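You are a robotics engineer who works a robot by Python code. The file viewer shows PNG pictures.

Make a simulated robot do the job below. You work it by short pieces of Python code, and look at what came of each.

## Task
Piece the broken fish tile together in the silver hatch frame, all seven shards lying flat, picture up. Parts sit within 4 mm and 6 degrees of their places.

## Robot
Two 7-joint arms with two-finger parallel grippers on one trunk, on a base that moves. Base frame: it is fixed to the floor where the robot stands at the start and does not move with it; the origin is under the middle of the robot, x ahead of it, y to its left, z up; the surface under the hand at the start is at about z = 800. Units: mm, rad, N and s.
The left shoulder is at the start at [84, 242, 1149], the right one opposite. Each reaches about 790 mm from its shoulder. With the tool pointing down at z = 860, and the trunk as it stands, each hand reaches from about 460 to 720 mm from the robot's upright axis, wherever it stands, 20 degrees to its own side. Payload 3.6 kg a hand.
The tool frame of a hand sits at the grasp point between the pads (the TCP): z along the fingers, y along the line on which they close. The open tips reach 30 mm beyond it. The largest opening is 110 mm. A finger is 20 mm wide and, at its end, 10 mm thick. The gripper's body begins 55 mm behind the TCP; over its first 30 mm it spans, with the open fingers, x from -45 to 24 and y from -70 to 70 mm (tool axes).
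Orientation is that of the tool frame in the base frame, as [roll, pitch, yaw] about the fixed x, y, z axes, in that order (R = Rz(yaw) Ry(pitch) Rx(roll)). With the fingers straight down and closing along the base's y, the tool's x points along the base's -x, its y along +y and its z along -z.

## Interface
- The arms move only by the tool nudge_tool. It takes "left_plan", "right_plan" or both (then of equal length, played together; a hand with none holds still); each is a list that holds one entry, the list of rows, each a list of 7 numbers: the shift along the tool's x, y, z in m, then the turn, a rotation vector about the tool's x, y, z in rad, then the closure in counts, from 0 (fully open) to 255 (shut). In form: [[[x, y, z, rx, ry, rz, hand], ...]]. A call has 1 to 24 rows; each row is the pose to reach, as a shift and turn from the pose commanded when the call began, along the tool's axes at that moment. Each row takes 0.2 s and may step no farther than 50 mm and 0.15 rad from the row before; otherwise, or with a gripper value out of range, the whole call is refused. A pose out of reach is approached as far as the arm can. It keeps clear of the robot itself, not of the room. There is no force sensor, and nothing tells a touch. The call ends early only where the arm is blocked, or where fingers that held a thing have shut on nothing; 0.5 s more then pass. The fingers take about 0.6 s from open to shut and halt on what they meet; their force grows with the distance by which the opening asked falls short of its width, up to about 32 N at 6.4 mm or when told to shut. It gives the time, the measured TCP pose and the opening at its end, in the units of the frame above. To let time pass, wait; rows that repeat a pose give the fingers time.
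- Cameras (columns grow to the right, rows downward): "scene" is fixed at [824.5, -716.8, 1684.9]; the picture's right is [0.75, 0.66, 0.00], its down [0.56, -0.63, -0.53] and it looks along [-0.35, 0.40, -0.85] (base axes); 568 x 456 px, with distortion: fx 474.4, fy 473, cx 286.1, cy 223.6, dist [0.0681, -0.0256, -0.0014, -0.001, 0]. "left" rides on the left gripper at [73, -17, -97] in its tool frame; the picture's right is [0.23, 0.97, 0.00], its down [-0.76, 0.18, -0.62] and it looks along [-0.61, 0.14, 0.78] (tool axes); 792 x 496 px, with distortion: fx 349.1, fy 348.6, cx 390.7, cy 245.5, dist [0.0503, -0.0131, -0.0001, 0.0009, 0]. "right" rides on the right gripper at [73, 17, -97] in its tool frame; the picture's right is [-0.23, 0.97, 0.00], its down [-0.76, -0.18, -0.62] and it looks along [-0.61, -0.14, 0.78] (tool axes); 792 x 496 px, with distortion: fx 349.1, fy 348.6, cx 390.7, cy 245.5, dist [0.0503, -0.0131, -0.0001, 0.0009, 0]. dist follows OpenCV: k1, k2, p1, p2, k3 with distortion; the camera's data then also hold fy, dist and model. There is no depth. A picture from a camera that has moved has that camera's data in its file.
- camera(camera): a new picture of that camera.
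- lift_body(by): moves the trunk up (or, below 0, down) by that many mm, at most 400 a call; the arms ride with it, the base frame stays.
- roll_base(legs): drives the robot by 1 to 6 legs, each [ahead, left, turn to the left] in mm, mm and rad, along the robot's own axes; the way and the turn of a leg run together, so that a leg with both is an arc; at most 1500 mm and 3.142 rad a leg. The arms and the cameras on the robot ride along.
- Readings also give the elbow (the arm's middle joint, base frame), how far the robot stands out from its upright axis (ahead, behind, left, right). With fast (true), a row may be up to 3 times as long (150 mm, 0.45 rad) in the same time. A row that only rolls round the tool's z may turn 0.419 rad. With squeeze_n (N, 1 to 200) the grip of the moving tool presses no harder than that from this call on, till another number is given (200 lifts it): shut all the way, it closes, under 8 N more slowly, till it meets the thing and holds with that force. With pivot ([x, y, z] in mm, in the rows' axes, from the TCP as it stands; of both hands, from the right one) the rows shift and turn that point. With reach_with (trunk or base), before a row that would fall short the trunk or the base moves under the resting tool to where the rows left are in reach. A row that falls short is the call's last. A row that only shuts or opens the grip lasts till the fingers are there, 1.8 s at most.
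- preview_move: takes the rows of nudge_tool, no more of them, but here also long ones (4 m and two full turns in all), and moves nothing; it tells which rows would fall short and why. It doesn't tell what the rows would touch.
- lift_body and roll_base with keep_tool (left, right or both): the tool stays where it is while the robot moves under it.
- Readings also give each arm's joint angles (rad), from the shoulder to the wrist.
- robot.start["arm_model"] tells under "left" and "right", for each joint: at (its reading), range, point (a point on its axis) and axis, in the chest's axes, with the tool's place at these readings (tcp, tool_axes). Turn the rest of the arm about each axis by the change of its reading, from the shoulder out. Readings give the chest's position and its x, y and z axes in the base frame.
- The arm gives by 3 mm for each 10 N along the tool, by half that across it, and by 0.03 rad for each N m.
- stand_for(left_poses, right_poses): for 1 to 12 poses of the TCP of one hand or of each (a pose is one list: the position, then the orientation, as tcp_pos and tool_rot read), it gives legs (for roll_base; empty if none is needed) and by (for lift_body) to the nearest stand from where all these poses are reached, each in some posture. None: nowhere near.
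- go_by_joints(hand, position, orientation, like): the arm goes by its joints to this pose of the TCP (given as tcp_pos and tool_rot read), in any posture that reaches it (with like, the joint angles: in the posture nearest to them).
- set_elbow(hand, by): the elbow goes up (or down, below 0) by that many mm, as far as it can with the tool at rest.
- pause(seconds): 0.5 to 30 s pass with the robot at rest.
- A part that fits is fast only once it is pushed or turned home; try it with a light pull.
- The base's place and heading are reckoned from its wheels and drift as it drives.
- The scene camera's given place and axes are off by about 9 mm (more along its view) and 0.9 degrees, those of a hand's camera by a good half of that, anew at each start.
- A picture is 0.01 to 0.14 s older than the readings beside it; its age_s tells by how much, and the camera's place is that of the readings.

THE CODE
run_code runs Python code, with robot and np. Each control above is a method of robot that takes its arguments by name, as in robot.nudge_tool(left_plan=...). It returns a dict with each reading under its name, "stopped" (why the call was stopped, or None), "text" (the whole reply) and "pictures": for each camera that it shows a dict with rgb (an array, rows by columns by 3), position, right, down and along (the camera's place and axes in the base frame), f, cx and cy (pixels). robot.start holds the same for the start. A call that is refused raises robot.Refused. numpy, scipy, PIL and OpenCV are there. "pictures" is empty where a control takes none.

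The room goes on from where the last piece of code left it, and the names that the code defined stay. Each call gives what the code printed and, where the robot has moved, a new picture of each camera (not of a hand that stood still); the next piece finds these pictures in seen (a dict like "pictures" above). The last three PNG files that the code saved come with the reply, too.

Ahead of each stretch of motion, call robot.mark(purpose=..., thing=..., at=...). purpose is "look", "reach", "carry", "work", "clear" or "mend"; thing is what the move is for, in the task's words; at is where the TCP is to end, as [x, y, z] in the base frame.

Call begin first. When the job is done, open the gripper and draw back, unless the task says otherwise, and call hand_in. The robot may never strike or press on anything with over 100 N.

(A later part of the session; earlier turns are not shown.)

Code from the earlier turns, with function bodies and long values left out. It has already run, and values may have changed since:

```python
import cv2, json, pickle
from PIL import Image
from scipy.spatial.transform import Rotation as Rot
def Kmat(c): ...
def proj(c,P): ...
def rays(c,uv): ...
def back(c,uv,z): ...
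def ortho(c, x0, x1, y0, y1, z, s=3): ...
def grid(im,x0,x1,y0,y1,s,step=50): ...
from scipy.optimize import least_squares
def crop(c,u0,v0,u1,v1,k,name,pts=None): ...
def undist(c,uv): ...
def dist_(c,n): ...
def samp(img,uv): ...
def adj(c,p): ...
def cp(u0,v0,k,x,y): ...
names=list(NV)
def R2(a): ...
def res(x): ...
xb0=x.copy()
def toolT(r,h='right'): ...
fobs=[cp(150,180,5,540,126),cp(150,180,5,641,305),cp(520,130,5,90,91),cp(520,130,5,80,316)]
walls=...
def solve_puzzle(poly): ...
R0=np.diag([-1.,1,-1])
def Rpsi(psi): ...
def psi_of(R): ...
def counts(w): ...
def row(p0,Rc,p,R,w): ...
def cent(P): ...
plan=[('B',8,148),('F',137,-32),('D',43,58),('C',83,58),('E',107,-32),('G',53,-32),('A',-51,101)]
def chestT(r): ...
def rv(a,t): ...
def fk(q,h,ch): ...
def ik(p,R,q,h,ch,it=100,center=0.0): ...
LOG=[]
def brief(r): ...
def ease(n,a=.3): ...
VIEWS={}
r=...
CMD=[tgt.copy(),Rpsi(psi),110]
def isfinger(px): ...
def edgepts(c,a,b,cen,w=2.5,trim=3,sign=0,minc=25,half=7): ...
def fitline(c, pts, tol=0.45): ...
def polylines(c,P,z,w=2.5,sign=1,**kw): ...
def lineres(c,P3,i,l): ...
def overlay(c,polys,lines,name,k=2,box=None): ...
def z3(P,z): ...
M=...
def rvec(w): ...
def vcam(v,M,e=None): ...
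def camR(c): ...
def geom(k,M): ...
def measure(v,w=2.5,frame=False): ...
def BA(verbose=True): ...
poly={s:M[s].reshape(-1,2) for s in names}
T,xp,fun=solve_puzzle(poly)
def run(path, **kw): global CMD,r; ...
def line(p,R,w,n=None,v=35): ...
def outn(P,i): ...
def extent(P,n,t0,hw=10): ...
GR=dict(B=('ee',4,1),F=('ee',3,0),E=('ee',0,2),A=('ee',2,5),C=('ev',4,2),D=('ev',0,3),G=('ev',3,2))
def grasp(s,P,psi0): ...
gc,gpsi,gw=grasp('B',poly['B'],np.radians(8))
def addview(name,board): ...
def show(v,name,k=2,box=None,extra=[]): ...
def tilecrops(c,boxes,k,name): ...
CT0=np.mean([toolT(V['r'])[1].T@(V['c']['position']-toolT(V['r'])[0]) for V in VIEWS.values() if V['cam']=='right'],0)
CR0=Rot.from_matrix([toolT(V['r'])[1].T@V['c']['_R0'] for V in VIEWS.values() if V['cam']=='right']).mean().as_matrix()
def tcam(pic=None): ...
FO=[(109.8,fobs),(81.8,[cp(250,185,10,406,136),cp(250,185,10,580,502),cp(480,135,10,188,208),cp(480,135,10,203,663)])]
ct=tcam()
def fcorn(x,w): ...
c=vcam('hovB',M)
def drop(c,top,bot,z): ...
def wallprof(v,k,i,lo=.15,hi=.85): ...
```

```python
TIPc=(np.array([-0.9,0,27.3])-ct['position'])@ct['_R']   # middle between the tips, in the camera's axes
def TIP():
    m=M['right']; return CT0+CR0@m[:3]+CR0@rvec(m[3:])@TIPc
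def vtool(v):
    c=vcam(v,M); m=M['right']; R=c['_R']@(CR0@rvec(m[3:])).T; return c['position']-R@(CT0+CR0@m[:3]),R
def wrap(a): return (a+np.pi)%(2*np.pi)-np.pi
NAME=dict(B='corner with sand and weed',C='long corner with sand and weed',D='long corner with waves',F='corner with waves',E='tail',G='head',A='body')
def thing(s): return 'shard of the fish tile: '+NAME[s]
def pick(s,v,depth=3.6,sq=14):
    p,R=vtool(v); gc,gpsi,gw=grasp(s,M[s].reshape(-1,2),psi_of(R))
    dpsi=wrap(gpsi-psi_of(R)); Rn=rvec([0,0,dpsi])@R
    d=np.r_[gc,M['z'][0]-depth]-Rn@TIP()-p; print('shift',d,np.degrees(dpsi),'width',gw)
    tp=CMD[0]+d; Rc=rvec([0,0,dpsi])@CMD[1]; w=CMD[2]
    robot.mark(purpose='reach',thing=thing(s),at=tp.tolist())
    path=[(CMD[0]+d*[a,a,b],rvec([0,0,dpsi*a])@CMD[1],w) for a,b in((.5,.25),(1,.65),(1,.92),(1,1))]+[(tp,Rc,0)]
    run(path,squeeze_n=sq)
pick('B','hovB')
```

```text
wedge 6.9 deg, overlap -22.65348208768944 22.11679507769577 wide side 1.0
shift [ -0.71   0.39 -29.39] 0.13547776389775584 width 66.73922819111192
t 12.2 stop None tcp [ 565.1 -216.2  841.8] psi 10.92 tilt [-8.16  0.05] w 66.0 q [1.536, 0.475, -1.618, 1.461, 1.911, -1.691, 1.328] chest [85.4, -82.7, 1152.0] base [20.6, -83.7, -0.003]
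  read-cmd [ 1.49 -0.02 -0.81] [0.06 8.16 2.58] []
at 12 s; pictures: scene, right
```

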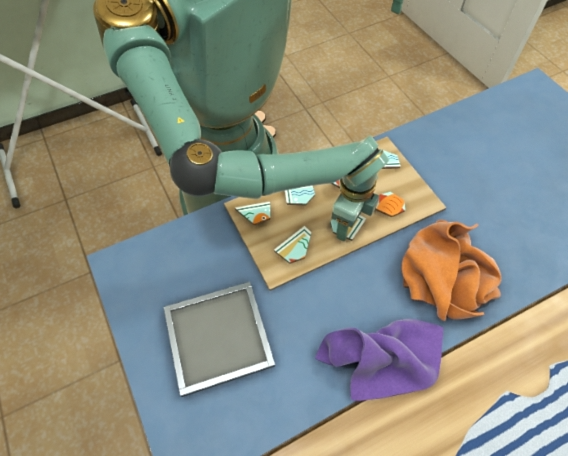

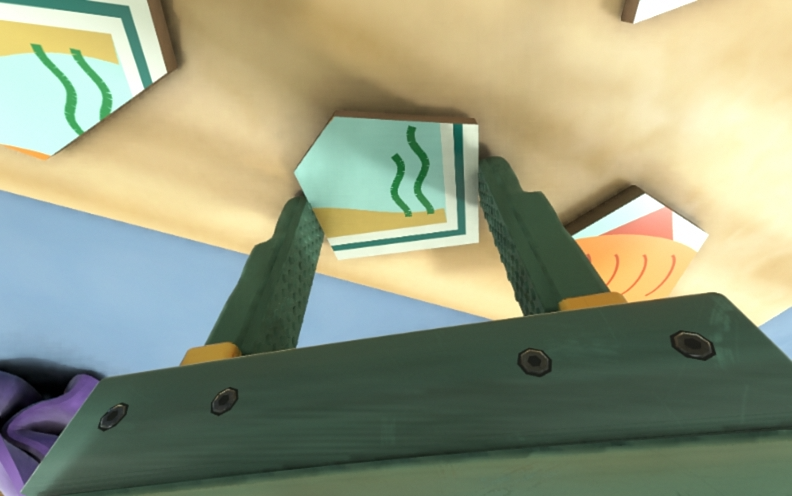

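```python
board=[s for s in names if s!='B']
addview('gripB',board)
SKIP={('C',2)}
def measure(v,w=2.5,frame=False):
    V=VIEWS[v]; c=vcam(v,M); V['L']={}
    for s in V['board']: V['L'][s]={i:l for i,l in polylines(c,geom(s,M),0,w=w).items() if (s,i) not in SKIP}
    if frame:
        V['L']['O']=polylines(c,geom('O',M),0,w=w,sign=0,half=5); V['L']['I']=polylines(c,geom('I',M),0,w=w,sign=-1,half=5)
measure('gripB',4); BA(False); measure('gripB',2); BA()
def fitpose(c,P3,ws=(6,3,2),free=(0,1,2,3,4,5),sign=1,skip=(),pri=[5,5,3,.05,.05,.2]):
    P3=P3.copy()
    for w in ws:
        L={i:l for i,l in polylines(c,P3,0,w=w,sign=sign).items() if i not in skip}; mu=P3.mean(0)
        def f(y):
            x=np.zeros(6); x[list(free)]=y; return (P3-mu)@rvec(x[3:]).T+mu+x[:3]
        so=least_squares(lambda y:np.concatenate([(lineres(c,f(y),i,l)-M['bias'][1])/(.12+.5/np.sqrt(l[1])) for i,l in L.items()]+[y/np.array(pri)[list(free)]]),np.zeros(len(free)),loss='soft_l1',x_scale='jac')
        P3=f(so.x)
    return P3,L,{i:(l[1],(lineres(c,P3,i,l)-M['bias'][1]).round(2).tolist()) for i,l in L.items()}
def normal(P3):
    n=np.linalg.svd(P3-P3.mean(0))[2][2]; return n*np.sign(n[2])
def inhand(s,v,guess=None,**kw):
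    p,R=vtool(v); ct=tcam(VIEWS[v]['c'])
    P3=(geom(s,M)-p)@R if guess is None else guess
    H,L,res_=fitpose(ct,P3,**kw); n=normal(H); t=TIP()
    print('in hand: depth %.2f'%((t-H[0])@n),'tilt deg',np.degrees(n[:2]),'moved',H.mean(0)-P3.mean(0),res_)
    return H,L
H,L=inhand('B','gripB'); print(H)
overlay(tcam(),[H],list(L.values()),'o.png',5,(270,90,520,290))
```

```text
right [-1.82 -0.08  2.27  0.82  3.75 -3.72] +- [2.02 2.07 3.03 1.36 1.51 1.77]
z [819.18] [2.88] frame [ 520.88 -577.54   -0.56  174.95  152.84  815.84   -0.42] -31.83 deg [2.71 2.31 0.   0.41 0.34 2.91 0.29] bias [0.18 0.15 0.24] pre [ 0.62 -0.21  0.  ]
start 68 rms 0.53 [-0.36 -0.18 -0.37 -1.47  0.98  0.15]
rolled 62 rms 0.49 [ 0.17  0.17  0.1   0.07  0.16 -0.02]
aboveB 38 rms 0.42 [ 0.35 -0.14  0.4   1.62 -0.5  -1.67]
scene0 68 rms 0.69 [-0.05  0.01  0.05 -0.05  0.13 -0.34]
left0 54 rms 0.38 [ 0.42  0.16 -0.33  0.98  0.12  0.31]
left1 24 rms 0.74 [-0.38 -0.14  0.31 -0.85 -0.21 -0.49]
hovB 22 rms 0.22 [-0.25 -0.27  0.03 -0.16 -0.13  0.78]
gripB 18 rms 1.75 [ 0.11  0.38 -0.19  0.15 -0.22  0.96]
right [-1.79 -0.05  2.27  0.98  3.69 -3.7 ] +- [2.02 2.07 3.03 1.36 1.51 1.76]
z [819.2] [2.88] frame [ 520.84 -577.5    -0.56  174.93  152.83  815.86   -0.43] -31.83 deg [2.71 2.31 0.   0.41 0.34 2.91 0.29] bias [0.18 0.14 0.23] pre [ 0.65 -0.2   0.  ]
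in hand: depth 3.56 tilt deg [-0.17 -0.06] moved [ 0.09 -0.25 -0.11] {0: (135, [0.01, -0.04]), 1: (37, [0.03, 0.03]), 2: (62, [-0.08, 0.03]), 3: (130, [0.03, -0.01]), 4: (66, [0.01, -0.01])}
[[-28.13  31.06  23.83]
 [-24.1  -31.51  23.78]
 [ 20.7  -33.97  23.91]
 [ 36.92 -12.82  23.98]
 [ 23.29  34.42  23.99]]
at 12 s; pictures: o.png
```

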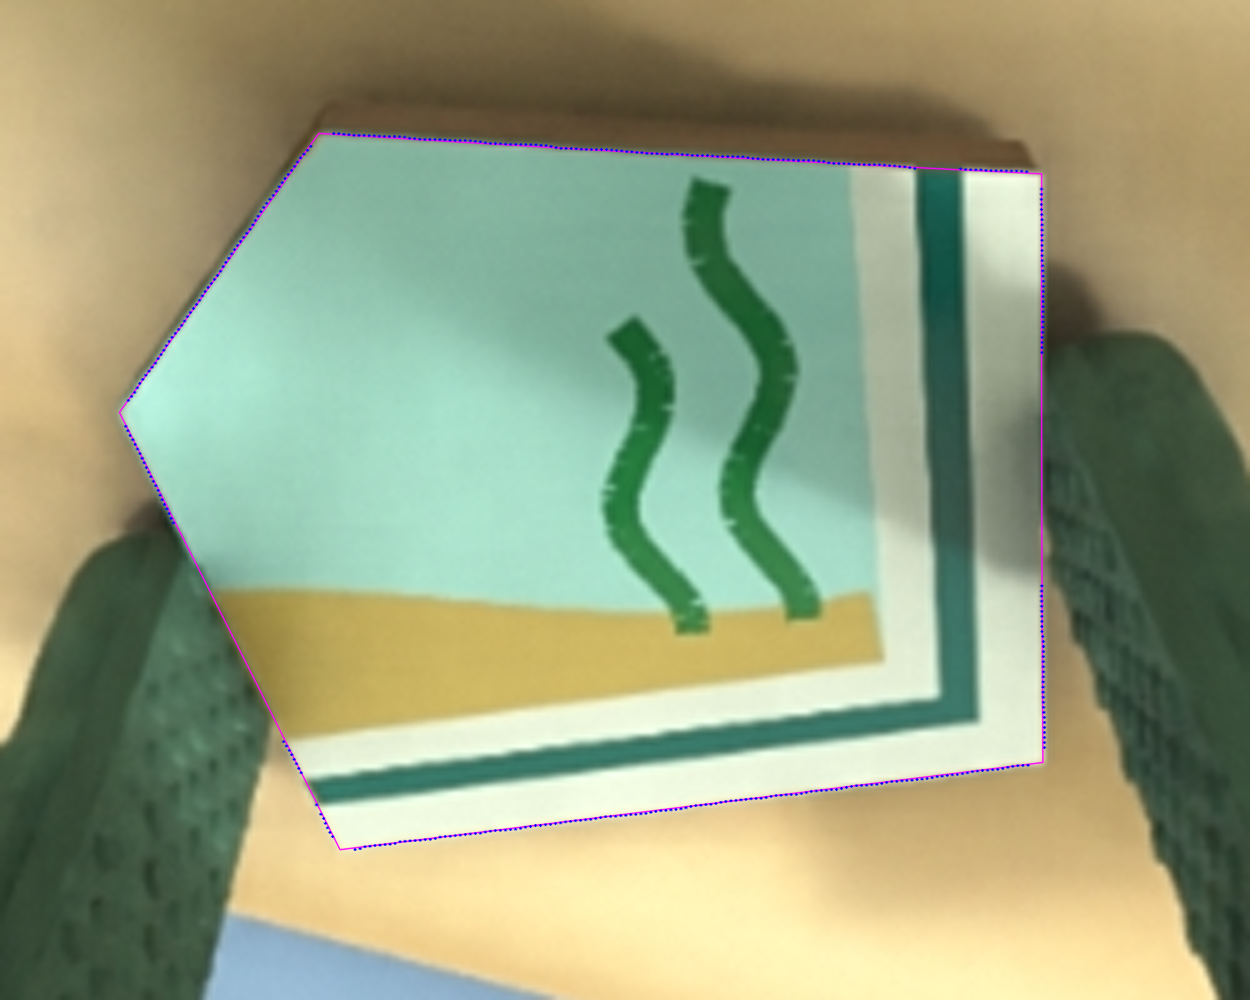

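```python
TH=7.2
def rigid2(A,B):
    a,b=A.mean(0),B.mean(0); Hh=(A-a).T@(B-b); an=np.arctan2(Hh[0,1]-Hh[1,0],Hh[0,0]+Hh[1,1]); return an,b-R2(an)@a
def tile2w(P): f=M['fr']; return f[:2]+P@R2(f[2]).T
def w2tile(P): f=M['fr']; return (P[:,:2]-f[:2])@R2(f[2])
def arc(p1,dpsi,w1,zc,first=6,pre=[]):
    p0=CMD[0]; p1=np.array(p1,float); d=np.linalg.norm((p1-p0)[:2]); w0=pre[-1][2] if pre else CMD[2]
    for a in (.3,.25,.2,.15,.1,.05):
        n=int(np.ceil(max(d/42,abs(dpsi)/.147,4)/(1-a)))
        if n+1+len(pre)<=24: break
    s=np.r_[0,ease(n,a)]; N=n+1; k=np.arange(N)
    up=np.interp(k,[0,1,2,3,4],[first/(zc-p0[2]),.45,.75,.93,1]); dn=np.interp(N-1-k,[0,1,2,3,4,5],[0,.12,.38,.68,.9,1])
    z=zc+(p0[2]-zc)*(1-up)+(p1[2]-zc)*(1-dn)
    R1=Rpsi(psi_of(CMD[1])); lv=Rot.from_matrix(R1@CMD[1].T).as_rotvec()
    return pre+[(np.r_[p0[:2]+(p1-p0)[:2]*s[i],z[i]],rvec([0,0,dpsi*s[i]])@rvec(lv*s[i])@CMD[1],w0+(w1-w0)*s[i]) for i in range(N)]
def carry(s,H,goal,psi_hint,clear=7):
    Wd=tile2w(goal); an,t=rigid2((H@R0.T)[:,:2],Wd)
    dpsi=wrap(an-psi_of(CMD[1])); 
    if abs(psi_of(CMD[1])+dpsi-np.radians(psi_hint))>1: raise Exception('turn')
    z=M['fr'][5]+clear+TH+H[:,2].mean(); print('to',t,z,np.degrees(an),np.degrees(dpsi))
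    path=arc([*t,z],dpsi,0,885)
    pv=robot.preview_move(right_plan=[[row(CMD[0],CMD[1],*q) for q in path]])['text']; print(pv)
    if 'every row' not in pv: return
    robot.mark(purpose='carry',thing=thing(s)+', into the silver hatch frame',at=[*t.tolist(),float(z-clear-3.5)])
    run(path)
carry('B',H,T['B'],148)
```

```text
to [ 455.98 -588.01] 853.9533725919208 151.63929299168777 140.8673608280021
every row is in reach
t 17.3 stop None tcp [ 456.  -588.8  855. ] psi 151.70 tilt [-0.42 -4.99] w 66.0 q [1.173, 1.403, -1.236, 1.653, 1.929, -1.6, -1.923] chest [85.4, -82.9, 1152.0] base [20.6, -83.7, -0.003]
  read-cmd [ 0.02 -0.79  1.05] [-4.99  0.42  0.98] []
at 17 s; pictures: scene, right
```

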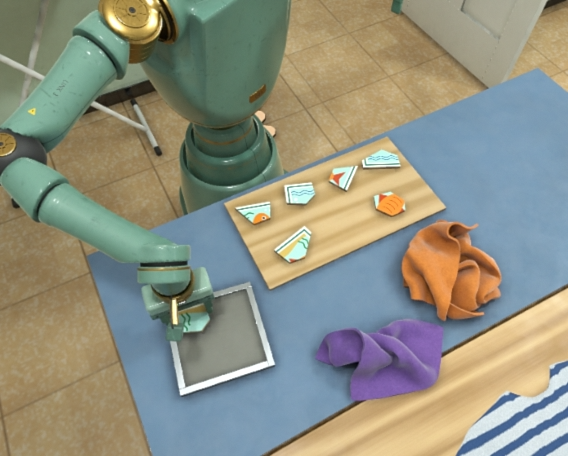

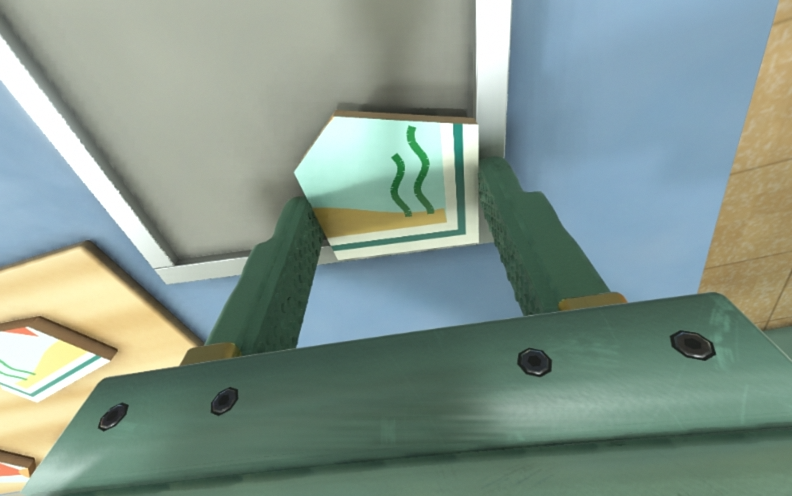

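```python
addview('overB',board)
H,LH=inhand('B','overB',guess=H,ws=(3,2))
V=VIEWS['overB']; c=vcam('overB',M)
overlay(c,[geom(k,M) for k in ['I','O']+board],[],'o.png',2)
tilecrops(c,[(100,200,260,300),(430,0,530,100)],6,'c1.png')
show('gripB','o2.png')
```

```text
in hand: depth 3.80 tilt deg [-0.28  0.24] moved [ 0.12 -0.04 -0.21] {0: (116, [-0.08, 0.18]), 1: (30, [-0.06, -0.15]), 2: (59, [-0.02, 0.22]), 3: (139, [-0.02, -0.04]), 4: (49, [0.08, -0.09])}
at 17 s; pictures: o.png, c1.png, o2.png
```

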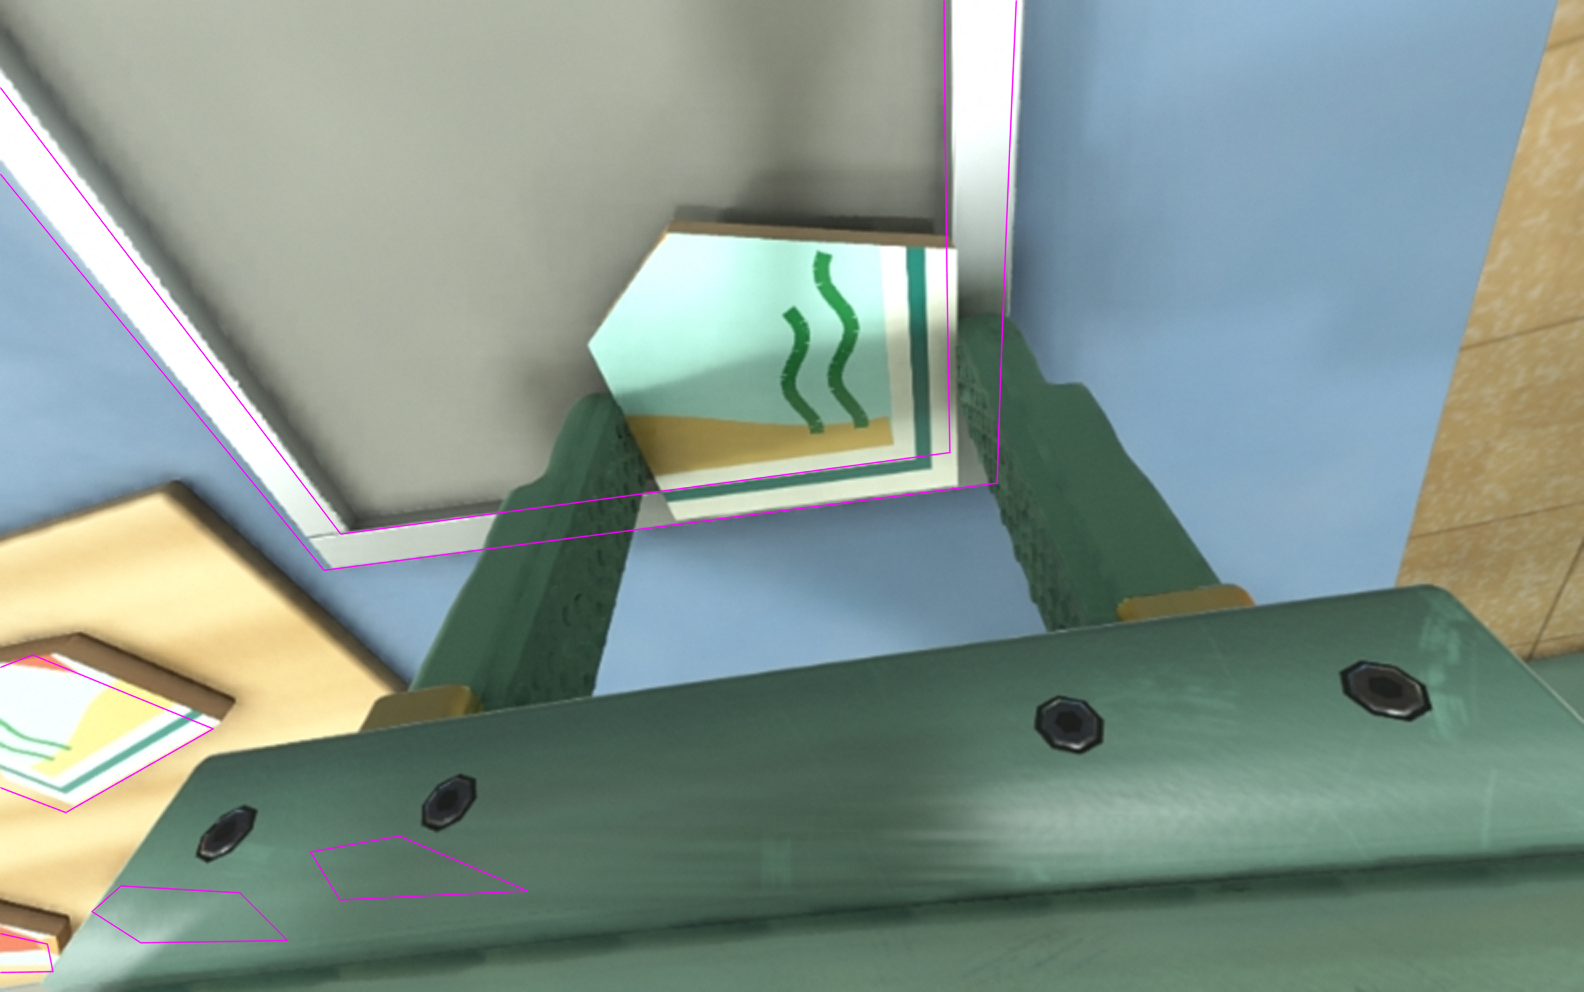

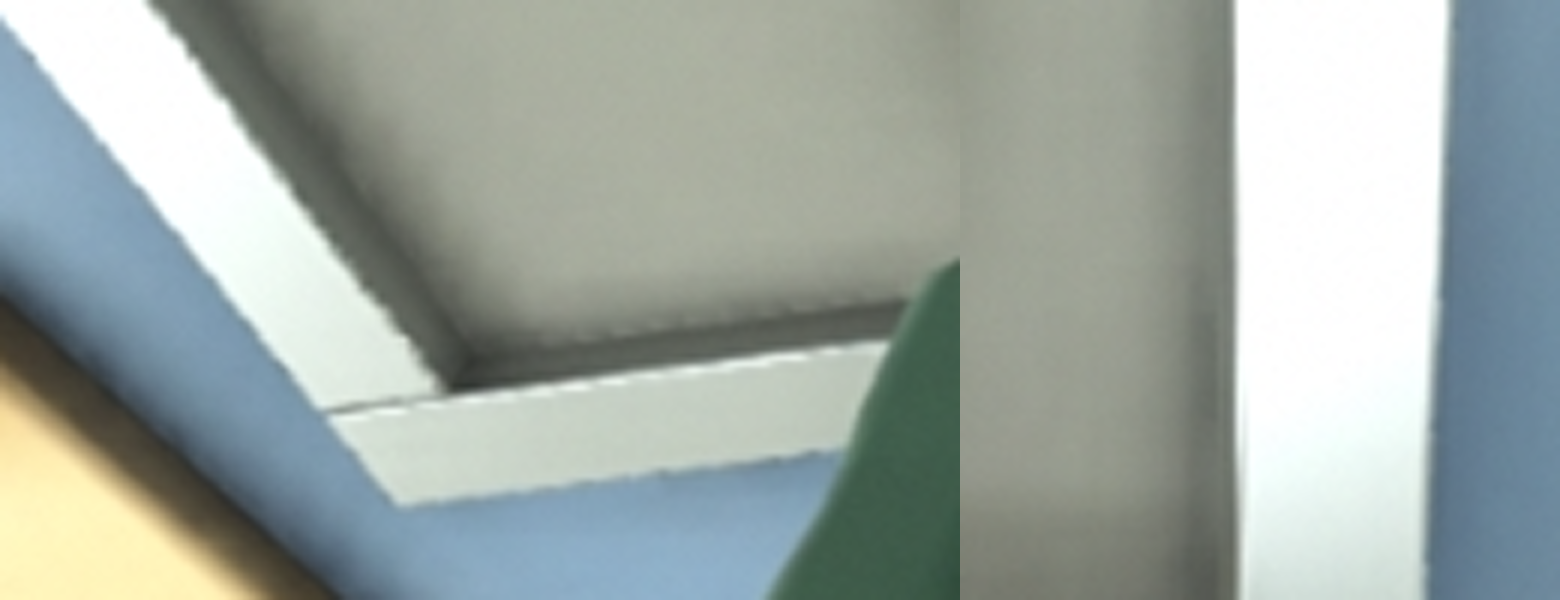

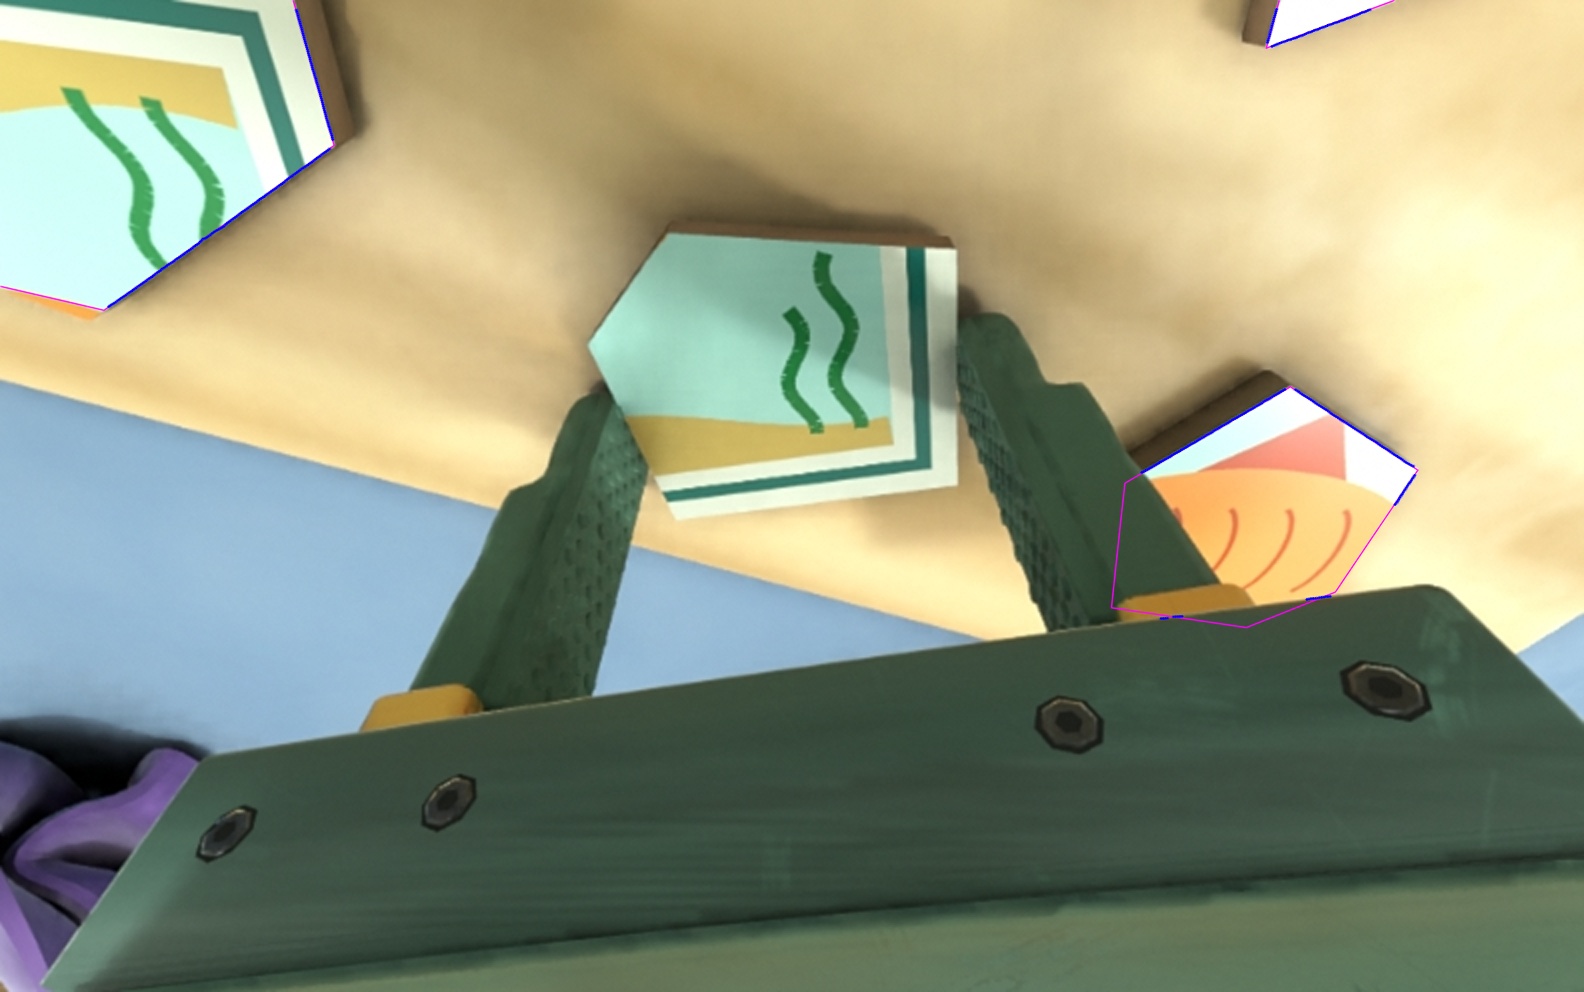

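```python
def handmask(w,H=None):
    m=np.zeros((496,792),np.uint8); ct=tcam()
    cv2.fillPoly(m,[np.array([(15,495),(98,376),(722,290),(791,332),(791,495)])],1)
    t=TIP()
    def hull(P):
        uv=proj(ct,np.array(P,float)); uv=uv[uv[:,0]>-1e3]; cv2.fillConvexPoly(m,cv2.convexHull(uv.round().astype(np.int32)),1)
    for sy in(-1,1):
        hull([[t[0]+x,t[1]+sy*(w/2+y),z] for x in(-10.5,10.5) for y in(0,11.5) for z in(t[2],-45)])
        hull([[t[0]+x,t[1]+sy*(w/2+y),z] for x in(-11,11) for y in(0,17) for z in(t[2]-19,-45)])
        hull([[t[0]+x,t[1]+sy*(w/2+y),z] for x in(-11,16) for y in(0,22) for z in(t[2]-62,-55)])
    if H is not None: hull(np.vstack([H,H+[0,0,TH]]))
    return cv2.dilate(m,np.ones((5,5),np.uint8))>0
_edge0=edgepts
def edgepts(c,*a,**k):
    p=_edge0(c,*a,**k)
    if '_mask' in c and len(p):
        q=p.round().astype(int); q[:,0]=q[:,0].clip(0,791); q[:,1]=q[:,1].clip(0,495); p=p[~c['_mask'][q[:,1],q[:,0]]]
    return p
_tcam0=tcam
def tcam(pic=None):
    d=_tcam0(pic); d.pop('_mask',None); return d
for v,V in VIEWS.items():
    if V['cam']=='right': V['c']['_mask']=handmask(V['r']['right_grip_width'],H if v=='overB' else None)
# the orange edge of C
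PC=M['C'].reshape(-1,2); e=PC[2]-PC[1]; PC[2]+=e/np.linalg.norm(e)*2.7
def colouredge(v,s,i,w=3):
    l=polylines(vcam(v,M),geom(s,M),0,w=w,sign=-1).get(i)
    if l: VIEWS[v]['L'][s][i]=l
for v in VIEWS:
    if v!='overB': measure(v,w=1.75 if v!='scene0' else 1.5,frame=v in('start','rolled','scene0'))
for v in('hovB','gripB'): colouredge(v,'C',2,5)
VIEWS['overB']['board']=[]
measure('overB',6,True); BA(False); VIEWS['overB']['board']=['C']; measure('overB',2.5,True); BA()
show('overB','o.png'); show('hovB','o2.png',5,(0,0,250,170))
im=VIEWS['overB']['c']['rgb'].copy(); im[VIEWS['overB']['c']['_mask'],0]=200; Image.fromarray(im).save('m.png')
poly={s:M[s].reshape(-1,2) for s in names}
T,xp,fun=solve_puzzle(poly); print(xp[21:],np.abs(fun).max()); print(fun[:48].reshape(-1,4)[:,:2].T, fun[48:])
p,R=vtool('overB'); W=H@R.T+p; print(w2tile(W),W[:,2]-M['fr'][5]-TH)
print(np.arange(-3,20)); print(wallprof('overB','I',0,.1,.6)); print(wallprof('overB','I',3,.8,.95))
```

```text
right [-2.3  -0.13  2.02  1.5   3.42 -3.28] +- [0.49 1.67 2.15 1.2  1.33 1.56]
z [819.09] [2.69] frame [ 520.43 -578.2    -0.56  175.06  152.88  815.48   -0.38] -31.83 deg [0.51 0.45 0.   0.33 0.29 2.71 0.28] bias [0.19 0.16 0.25] pre [ 0.58 -0.28  0.  ]
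start 56 rms 0.55 [-0.36 -0.18 -0.35 -1.32  0.93 -0.15]
rolled 54 rms 0.50 [ 0.08  0.13  0.11  0.37  0.2  -0.6 ]
aboveB 36 rms 0.34 [ 0.39 -0.12  0.2   1.75 -0.41 -1.63]
scene0 68 rms 0.64 [-0.07  0.01  0.06 -0.06  0.11 -0.36]
left0 54 rms 0.43 [ 0.42  0.18 -0.31  0.78  0.1   0.51]
left1 24 rms 0.45 [-0.39 -0.17  0.27 -0.66 -0.2  -0.68]
hovB 22 rms 0.17 [-0.23 -0.24 -0.23 -0.26 -0.03  0.75]
gripB 16 rms 0.39 [ 0.13  0.38 -0.47  0.17 -0.04  0.86]
overB 14 rms 0.77 [0.02 0.01 0.72 0.66 0.   0.99]
right [-2.25 -0.03  2.    0.99  3.36 -4.38] +- [0.49 1.67 2.15 1.19 1.33 1.52]
z [819.04] [2.69] frame [ 520.29 -578.06   -0.55  174.89  152.75  816.26   -0.18] -31.76 deg [0.5  0.45 0.   0.32 0.29 2.7  0.27] bias [0.18 0.17 0.25] pre [0.64 0.01 0.  ]
[ 0.63 75.55] 4.98840035868109
[[-4.55  1.04  0.71  1.09  1.61  0.68  0.18 -0.64  0.   -0.15 -0.3  -0.31]
 [ 4.99 -1.18 -0.8  -0.75 -0.83 -0.41 -0.72  0.63  0.24 -0.11 -0.01 -0.42]] [ 0.14 -0.11  0.32  0.06 -0.99  0.76 -0.21  0.12  0.26 -0.13  0.2  -0.05  0.04 -0.01  0.19 -0.42  0.09  0.09  0.13 -0.49]
[[-74.2  -74.44]
 [-73.96 -11.75]
 [-29.4   -6.58]
 [-11.92 -26.71]
 [-22.67 -74.69]] [8.24 7.73 7.71 7.88 8.27]
[-3 -2 -1  0  1  2  3  4  5  6  7  8  9 10 11 12 13 14 15 16 17 18 19]
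[253 254 253 194 125 117 107  98  93  98 106 117 126 132 139 145 152 157 160 162 164 165 167]
[201 205 219 161 100  93  91  88  94 111 119 126 135 141 147 151 154 158 161 163 165 166 166]
at 17 s; pictures: o.png, o2.png, m.png
```

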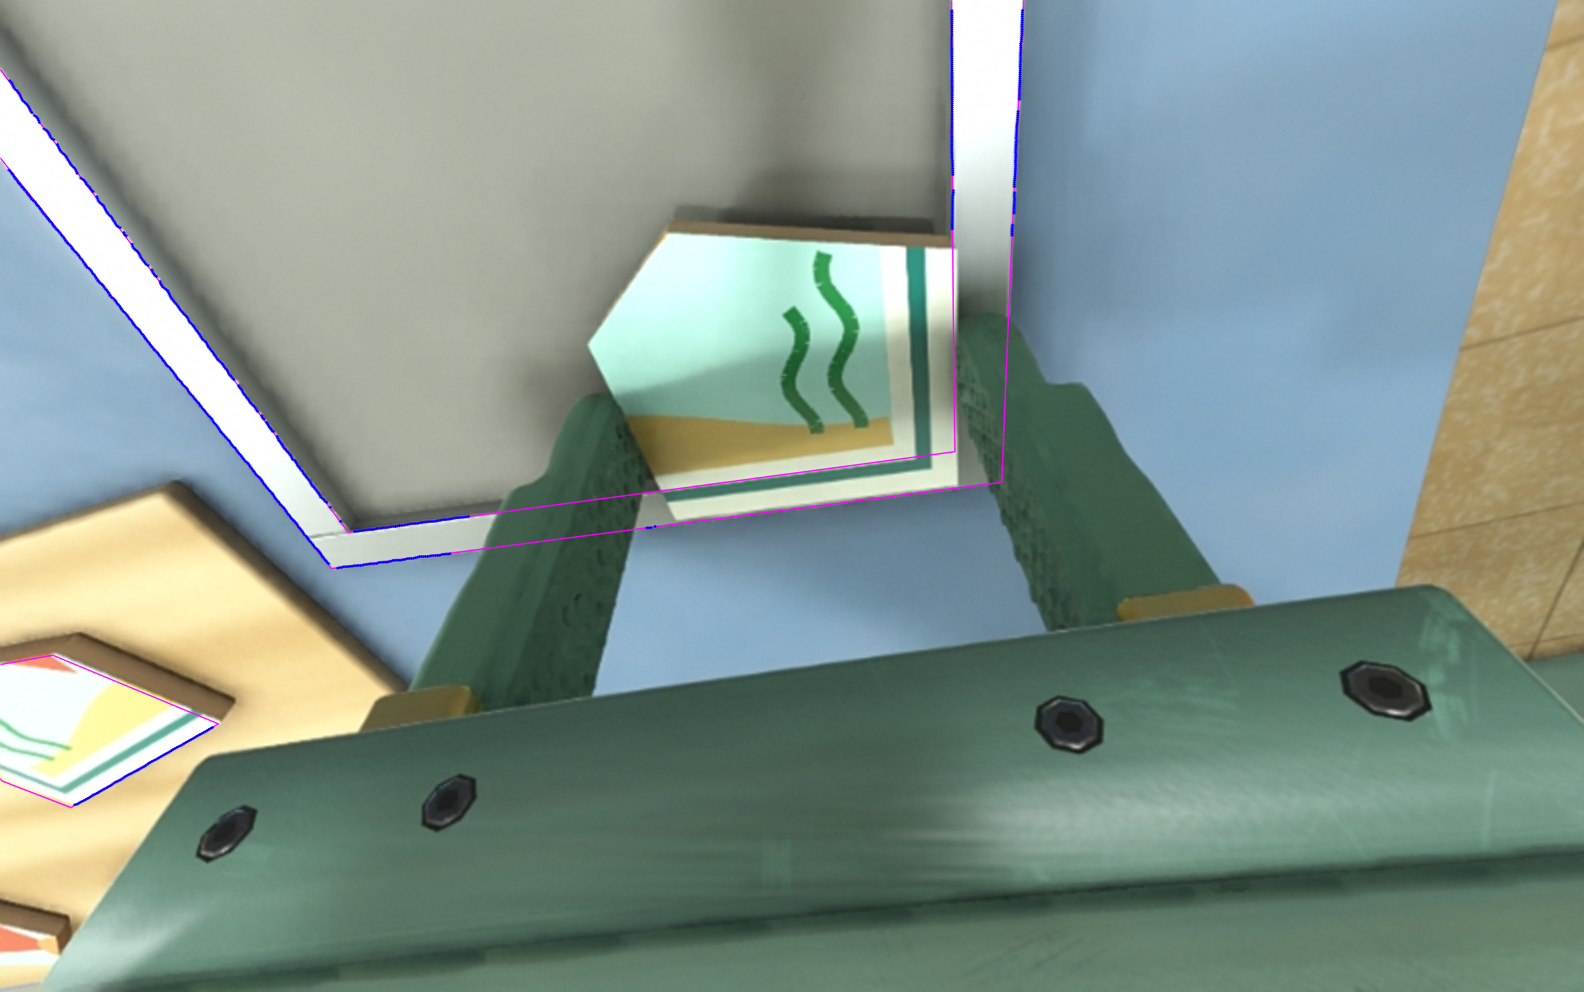

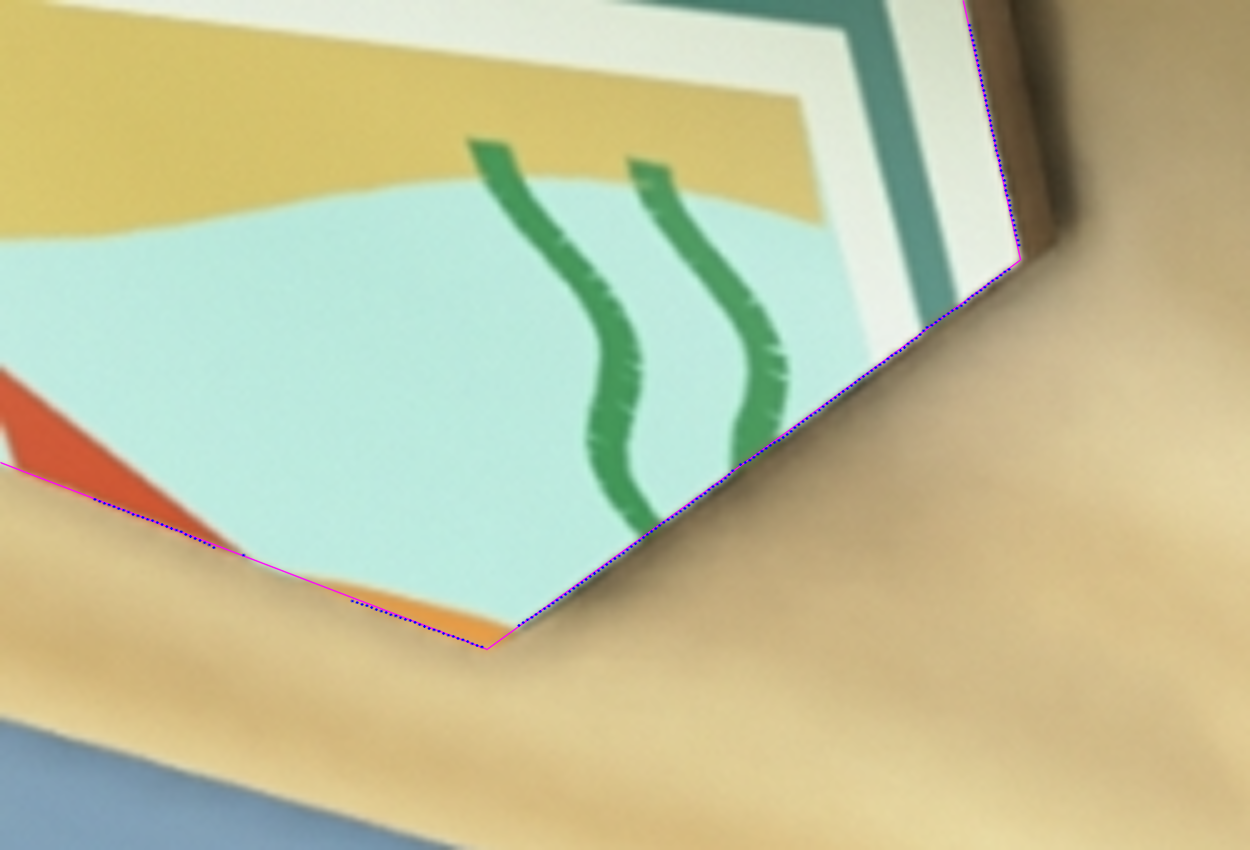

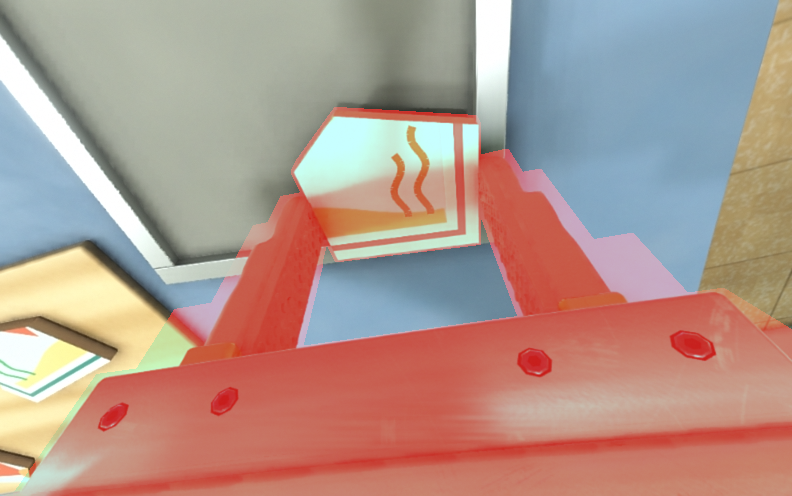

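```python
M['A']=xb0[25:37].copy()+np.tile([2.3,0.3],6); SKIP|={('A',0)}
for v,V in VIEWS.items():
    if 'A' in V['L']: V['L']['A'].pop(0,None)
for v in('aboveB','left0','left1'): colouredge(v,'A',0,2)
colouredge('left0','A',1,2); colouredge('left0','A',4,2)
BA(False)
poly={s:M[s].reshape(-1,2) for s in names}
T,xp,fun=solve_puzzle(poly); print(xp[21:],np.abs(fun).max()); print(fun[:48].reshape(-1,4)[:,:2].T, fun[48:])
H,LH=inhand('B','overB',guess=H,ws=(2,))
def where(v,H):
    p,R=vtool(v); W=H@R.T+p; print('tile coords',w2tile(W).round(2).tolist(),'bottom over rim',W[:,2]-M['fr'][5]-TH,'tips over rim %.2f'%((p+R@TIP())[2]-M['fr'][5])); return W
def target(v,H,goal,tipz):
    # commanded pose that brings the held shard to goal (tile coordinates), tips at tipz over the rim
    p,R=vtool(v); W=H@R.T+p; an,t=rigid2(W[:,:2],tile2w(goal))
    d=np.r_[R2(an)@p[:2]+t-p[:2],M['fr'][5]+tipz-(p+R@TIP())[2]]; print('correction',d,'%.2f deg'%np.degrees(an)); return d,an
def lower(s,v,H,goal,tipz,prof=((.6,.2),(1,.55),(1,.85),(1,1))):
    d,an=target(v,H,goal,tipz)
    robot.mark(purpose='carry',thing=thing(s)+', into the silver hatch frame',at=(CMD[0]+d).tolist())
    run([(CMD[0]+d*[a,a,b],rvec([0,0,an*a])@CMD[1],0) for a,b in prof])
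def walled(s,gap):
    P=T[s].copy(); ws=[(i,np.array(n,float)) for t,i,n in walls if t==s]; hw=M['fr'][4]/2; mu=P.mean(0)
    f=lambda x:(P-mu)@R2(x[2]).T+mu+x[:2]
    if not ws: return P
    so=least_squares(lambda x:np.r_[[f(x)[k%len(P)]@n-(hw-gap) for i,n in ws for k in(i,i+1)],x[:2]*1e-3],np.zeros(3)); return f(so.x)
where('overB',H); lower('B','overB',H,walled('B',.9),1.0)
```

```text
right [-2.24 -0.02  1.97  0.97  3.35 -4.39] +- [0.49 1.67 2.15 1.19 1.33 1.52]
z [819.06] [2.69] frame [ 520.29 -578.07   -0.55  174.89  152.75  816.28   -0.18] -31.76 deg [0.5  0.45 0.   0.32 0.29 2.69 0.27] bias [0.17 0.17 0.25] pre [0.63 0.02 0.  ]
[ 1.07 75.97] 0.40140440267344335
[[-0.01  0.25 -0.2  -0.05  0.4  -0.12 -0.18 -0.02 -0.11  0.03 -0.23 -0.11]
 [-0.01  0.17  0.09  0.15 -0.18  0.21 -0.01 -0.04  0.02  0.03  0.03 -0.12]] [ 0.04  0.08  0.03  0.01  0.01  0.07  0.09  0.01 -0.04 -0.27  0.01 -0.01 -0.04  0.2   0.08 -0.03 -0.18 -0.05  0.05 -0.06]
in hand: depth 3.75 tilt deg [-0.27  0.21] moved [ 0.25 -0.47 -0.2 ] {0: (114, [-0.08, 0.19]), 1: (35, [-0.07, -0.12]), 2: (56, [-0.0, 0.19]), 3: (138, [-0.03, -0.03]), 4: (48, [0.08, -0.09])}
tile coords [[-73.98, -73.96], [-73.75, -11.27], [-29.19, -6.09], [-11.71, -26.21], [-22.44, -74.19]] bottom over rim [8.4  7.92 7.9  8.07 8.43] tips over rim 11.62
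correction [ -2.1   -0.33 -10.62] 0.23 deg
t 18.4 stop None tcp [ 452.6 -588.1  844.2] psi 151.64 tilt [-6.65 -3.9 ] w 66.0 q [1.154, 1.395, -1.243, 1.637, 1.915, -1.576, -1.939] chest [84.9, -82.4, 1152.2] base [20.6, -83.7, -0.003]
  read-cmd [-1.28  0.24  0.86] [-3.91  6.64 -4.02] []
at 18 s; pictures: scene, right
```

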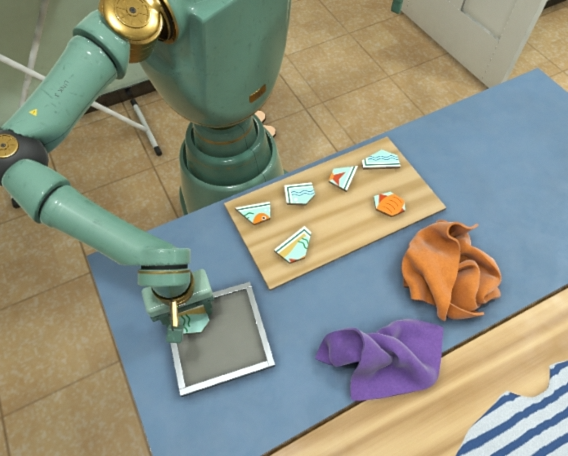

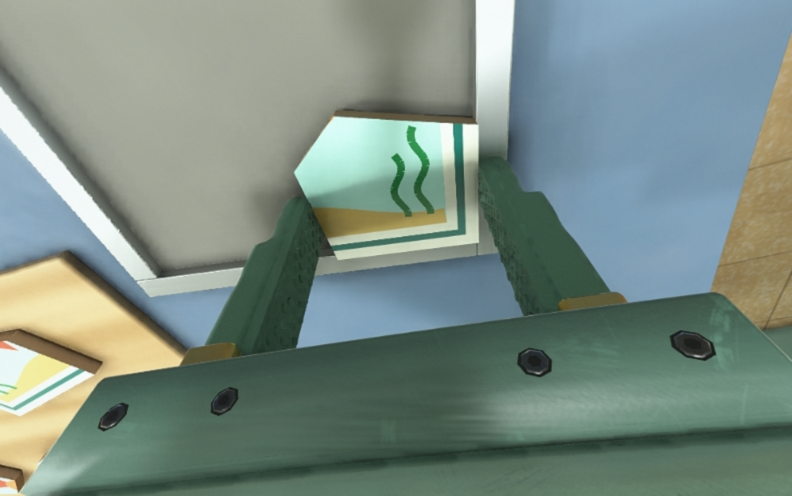

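```python
def assess(v,s,H,brd=[],**kw):
    addview(v,brd); V=VIEWS[v]; V['c']['_mask']=handmask(r['right_grip_width'],H)
    measure(v,5,True); BA(False); measure(v,2,True); BA(False); print('e',V['e']*[1,1,1,1e3,1e3,1e3])
    c=vcam(v,M); print({k:{i:(l[1],lineres(c,geom(k,M),i,l).round(2).tolist()) for i,l in L.items()} for k,L in V['L'].items()})
    H,LH=inhand(s,v,guess=H,ws=(3,2),**kw); W=where(v,H); show(v,'o.png',2,None,[W]); return H
H=assess('inB','B',H,['C'])
crop(seen['right'],270,90,540,290,5,'c1.png')
```

```text
right [-2.14 -0.02  1.91  0.37  2.94 -5.12] +- [0.43 1.66 2.12 1.01 1.28 1.48]
z [819.03] [2.68] frame [ 520.4  -578.12   -0.56  174.9   152.81  816.7    -0.27] -31.82 deg [0.43 0.37 0.   0.31 0.27 2.68 0.26] bias [0.17 0.16 0.25] pre [0.64 0.15 0.  ]
right [-2.14 -0.02  1.92  0.4   2.93 -5.13] +- [0.43 1.66 2.12 1.01 1.28 1.48]
z [819.03] [2.68] frame [ 520.4  -578.12   -0.56  174.9   152.8   816.69   -0.27] -31.82 deg [0.43 0.37 0.   0.31 0.27 2.68 0.26] bias [0.17 0.16 0.25] pre [0.64 0.15 0.  ]
e [-0.14  0.1  -0.12  0.9  -0.02  0.91]
{'C': {0: (13, [0.04, 0.08]), 3: (86, [0.17, 0.17]), 4: (79, [0.16, 0.14])}, 'O': {0: (214, [0.01, 0.07]), 2: (87, [-0.37, -0.03]), 3: (69, [0.1, 0.22])}, 'I': {0: (193, [0.22, -0.18]), 2: (99, [0.09, 0.2]), 3: (75, [-0.07, -0.13])}}
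in hand: depth 3.70 tilt deg [-0.18  0.06] moved [-0.06  0.04 -0.05] {0: (135, [-0.06, 0.09]), 1: (33, [-0.02, -0.1]), 2: (61, [-0.02, 0.12]), 3: (136, [-0.01, -0.03]), 4: (51, [-0.05, 0.05])}
tile coords [[-75.4, -76.04], [-75.2, -13.34], [-30.64, -8.15], [-13.15, -28.26], [-23.86, -76.25]] bottom over rim [-1.67 -2.16 -2.43 -2.36 -1.94] tips over rim 1.45
at 18 s; pictures: o.png, c1.png
```

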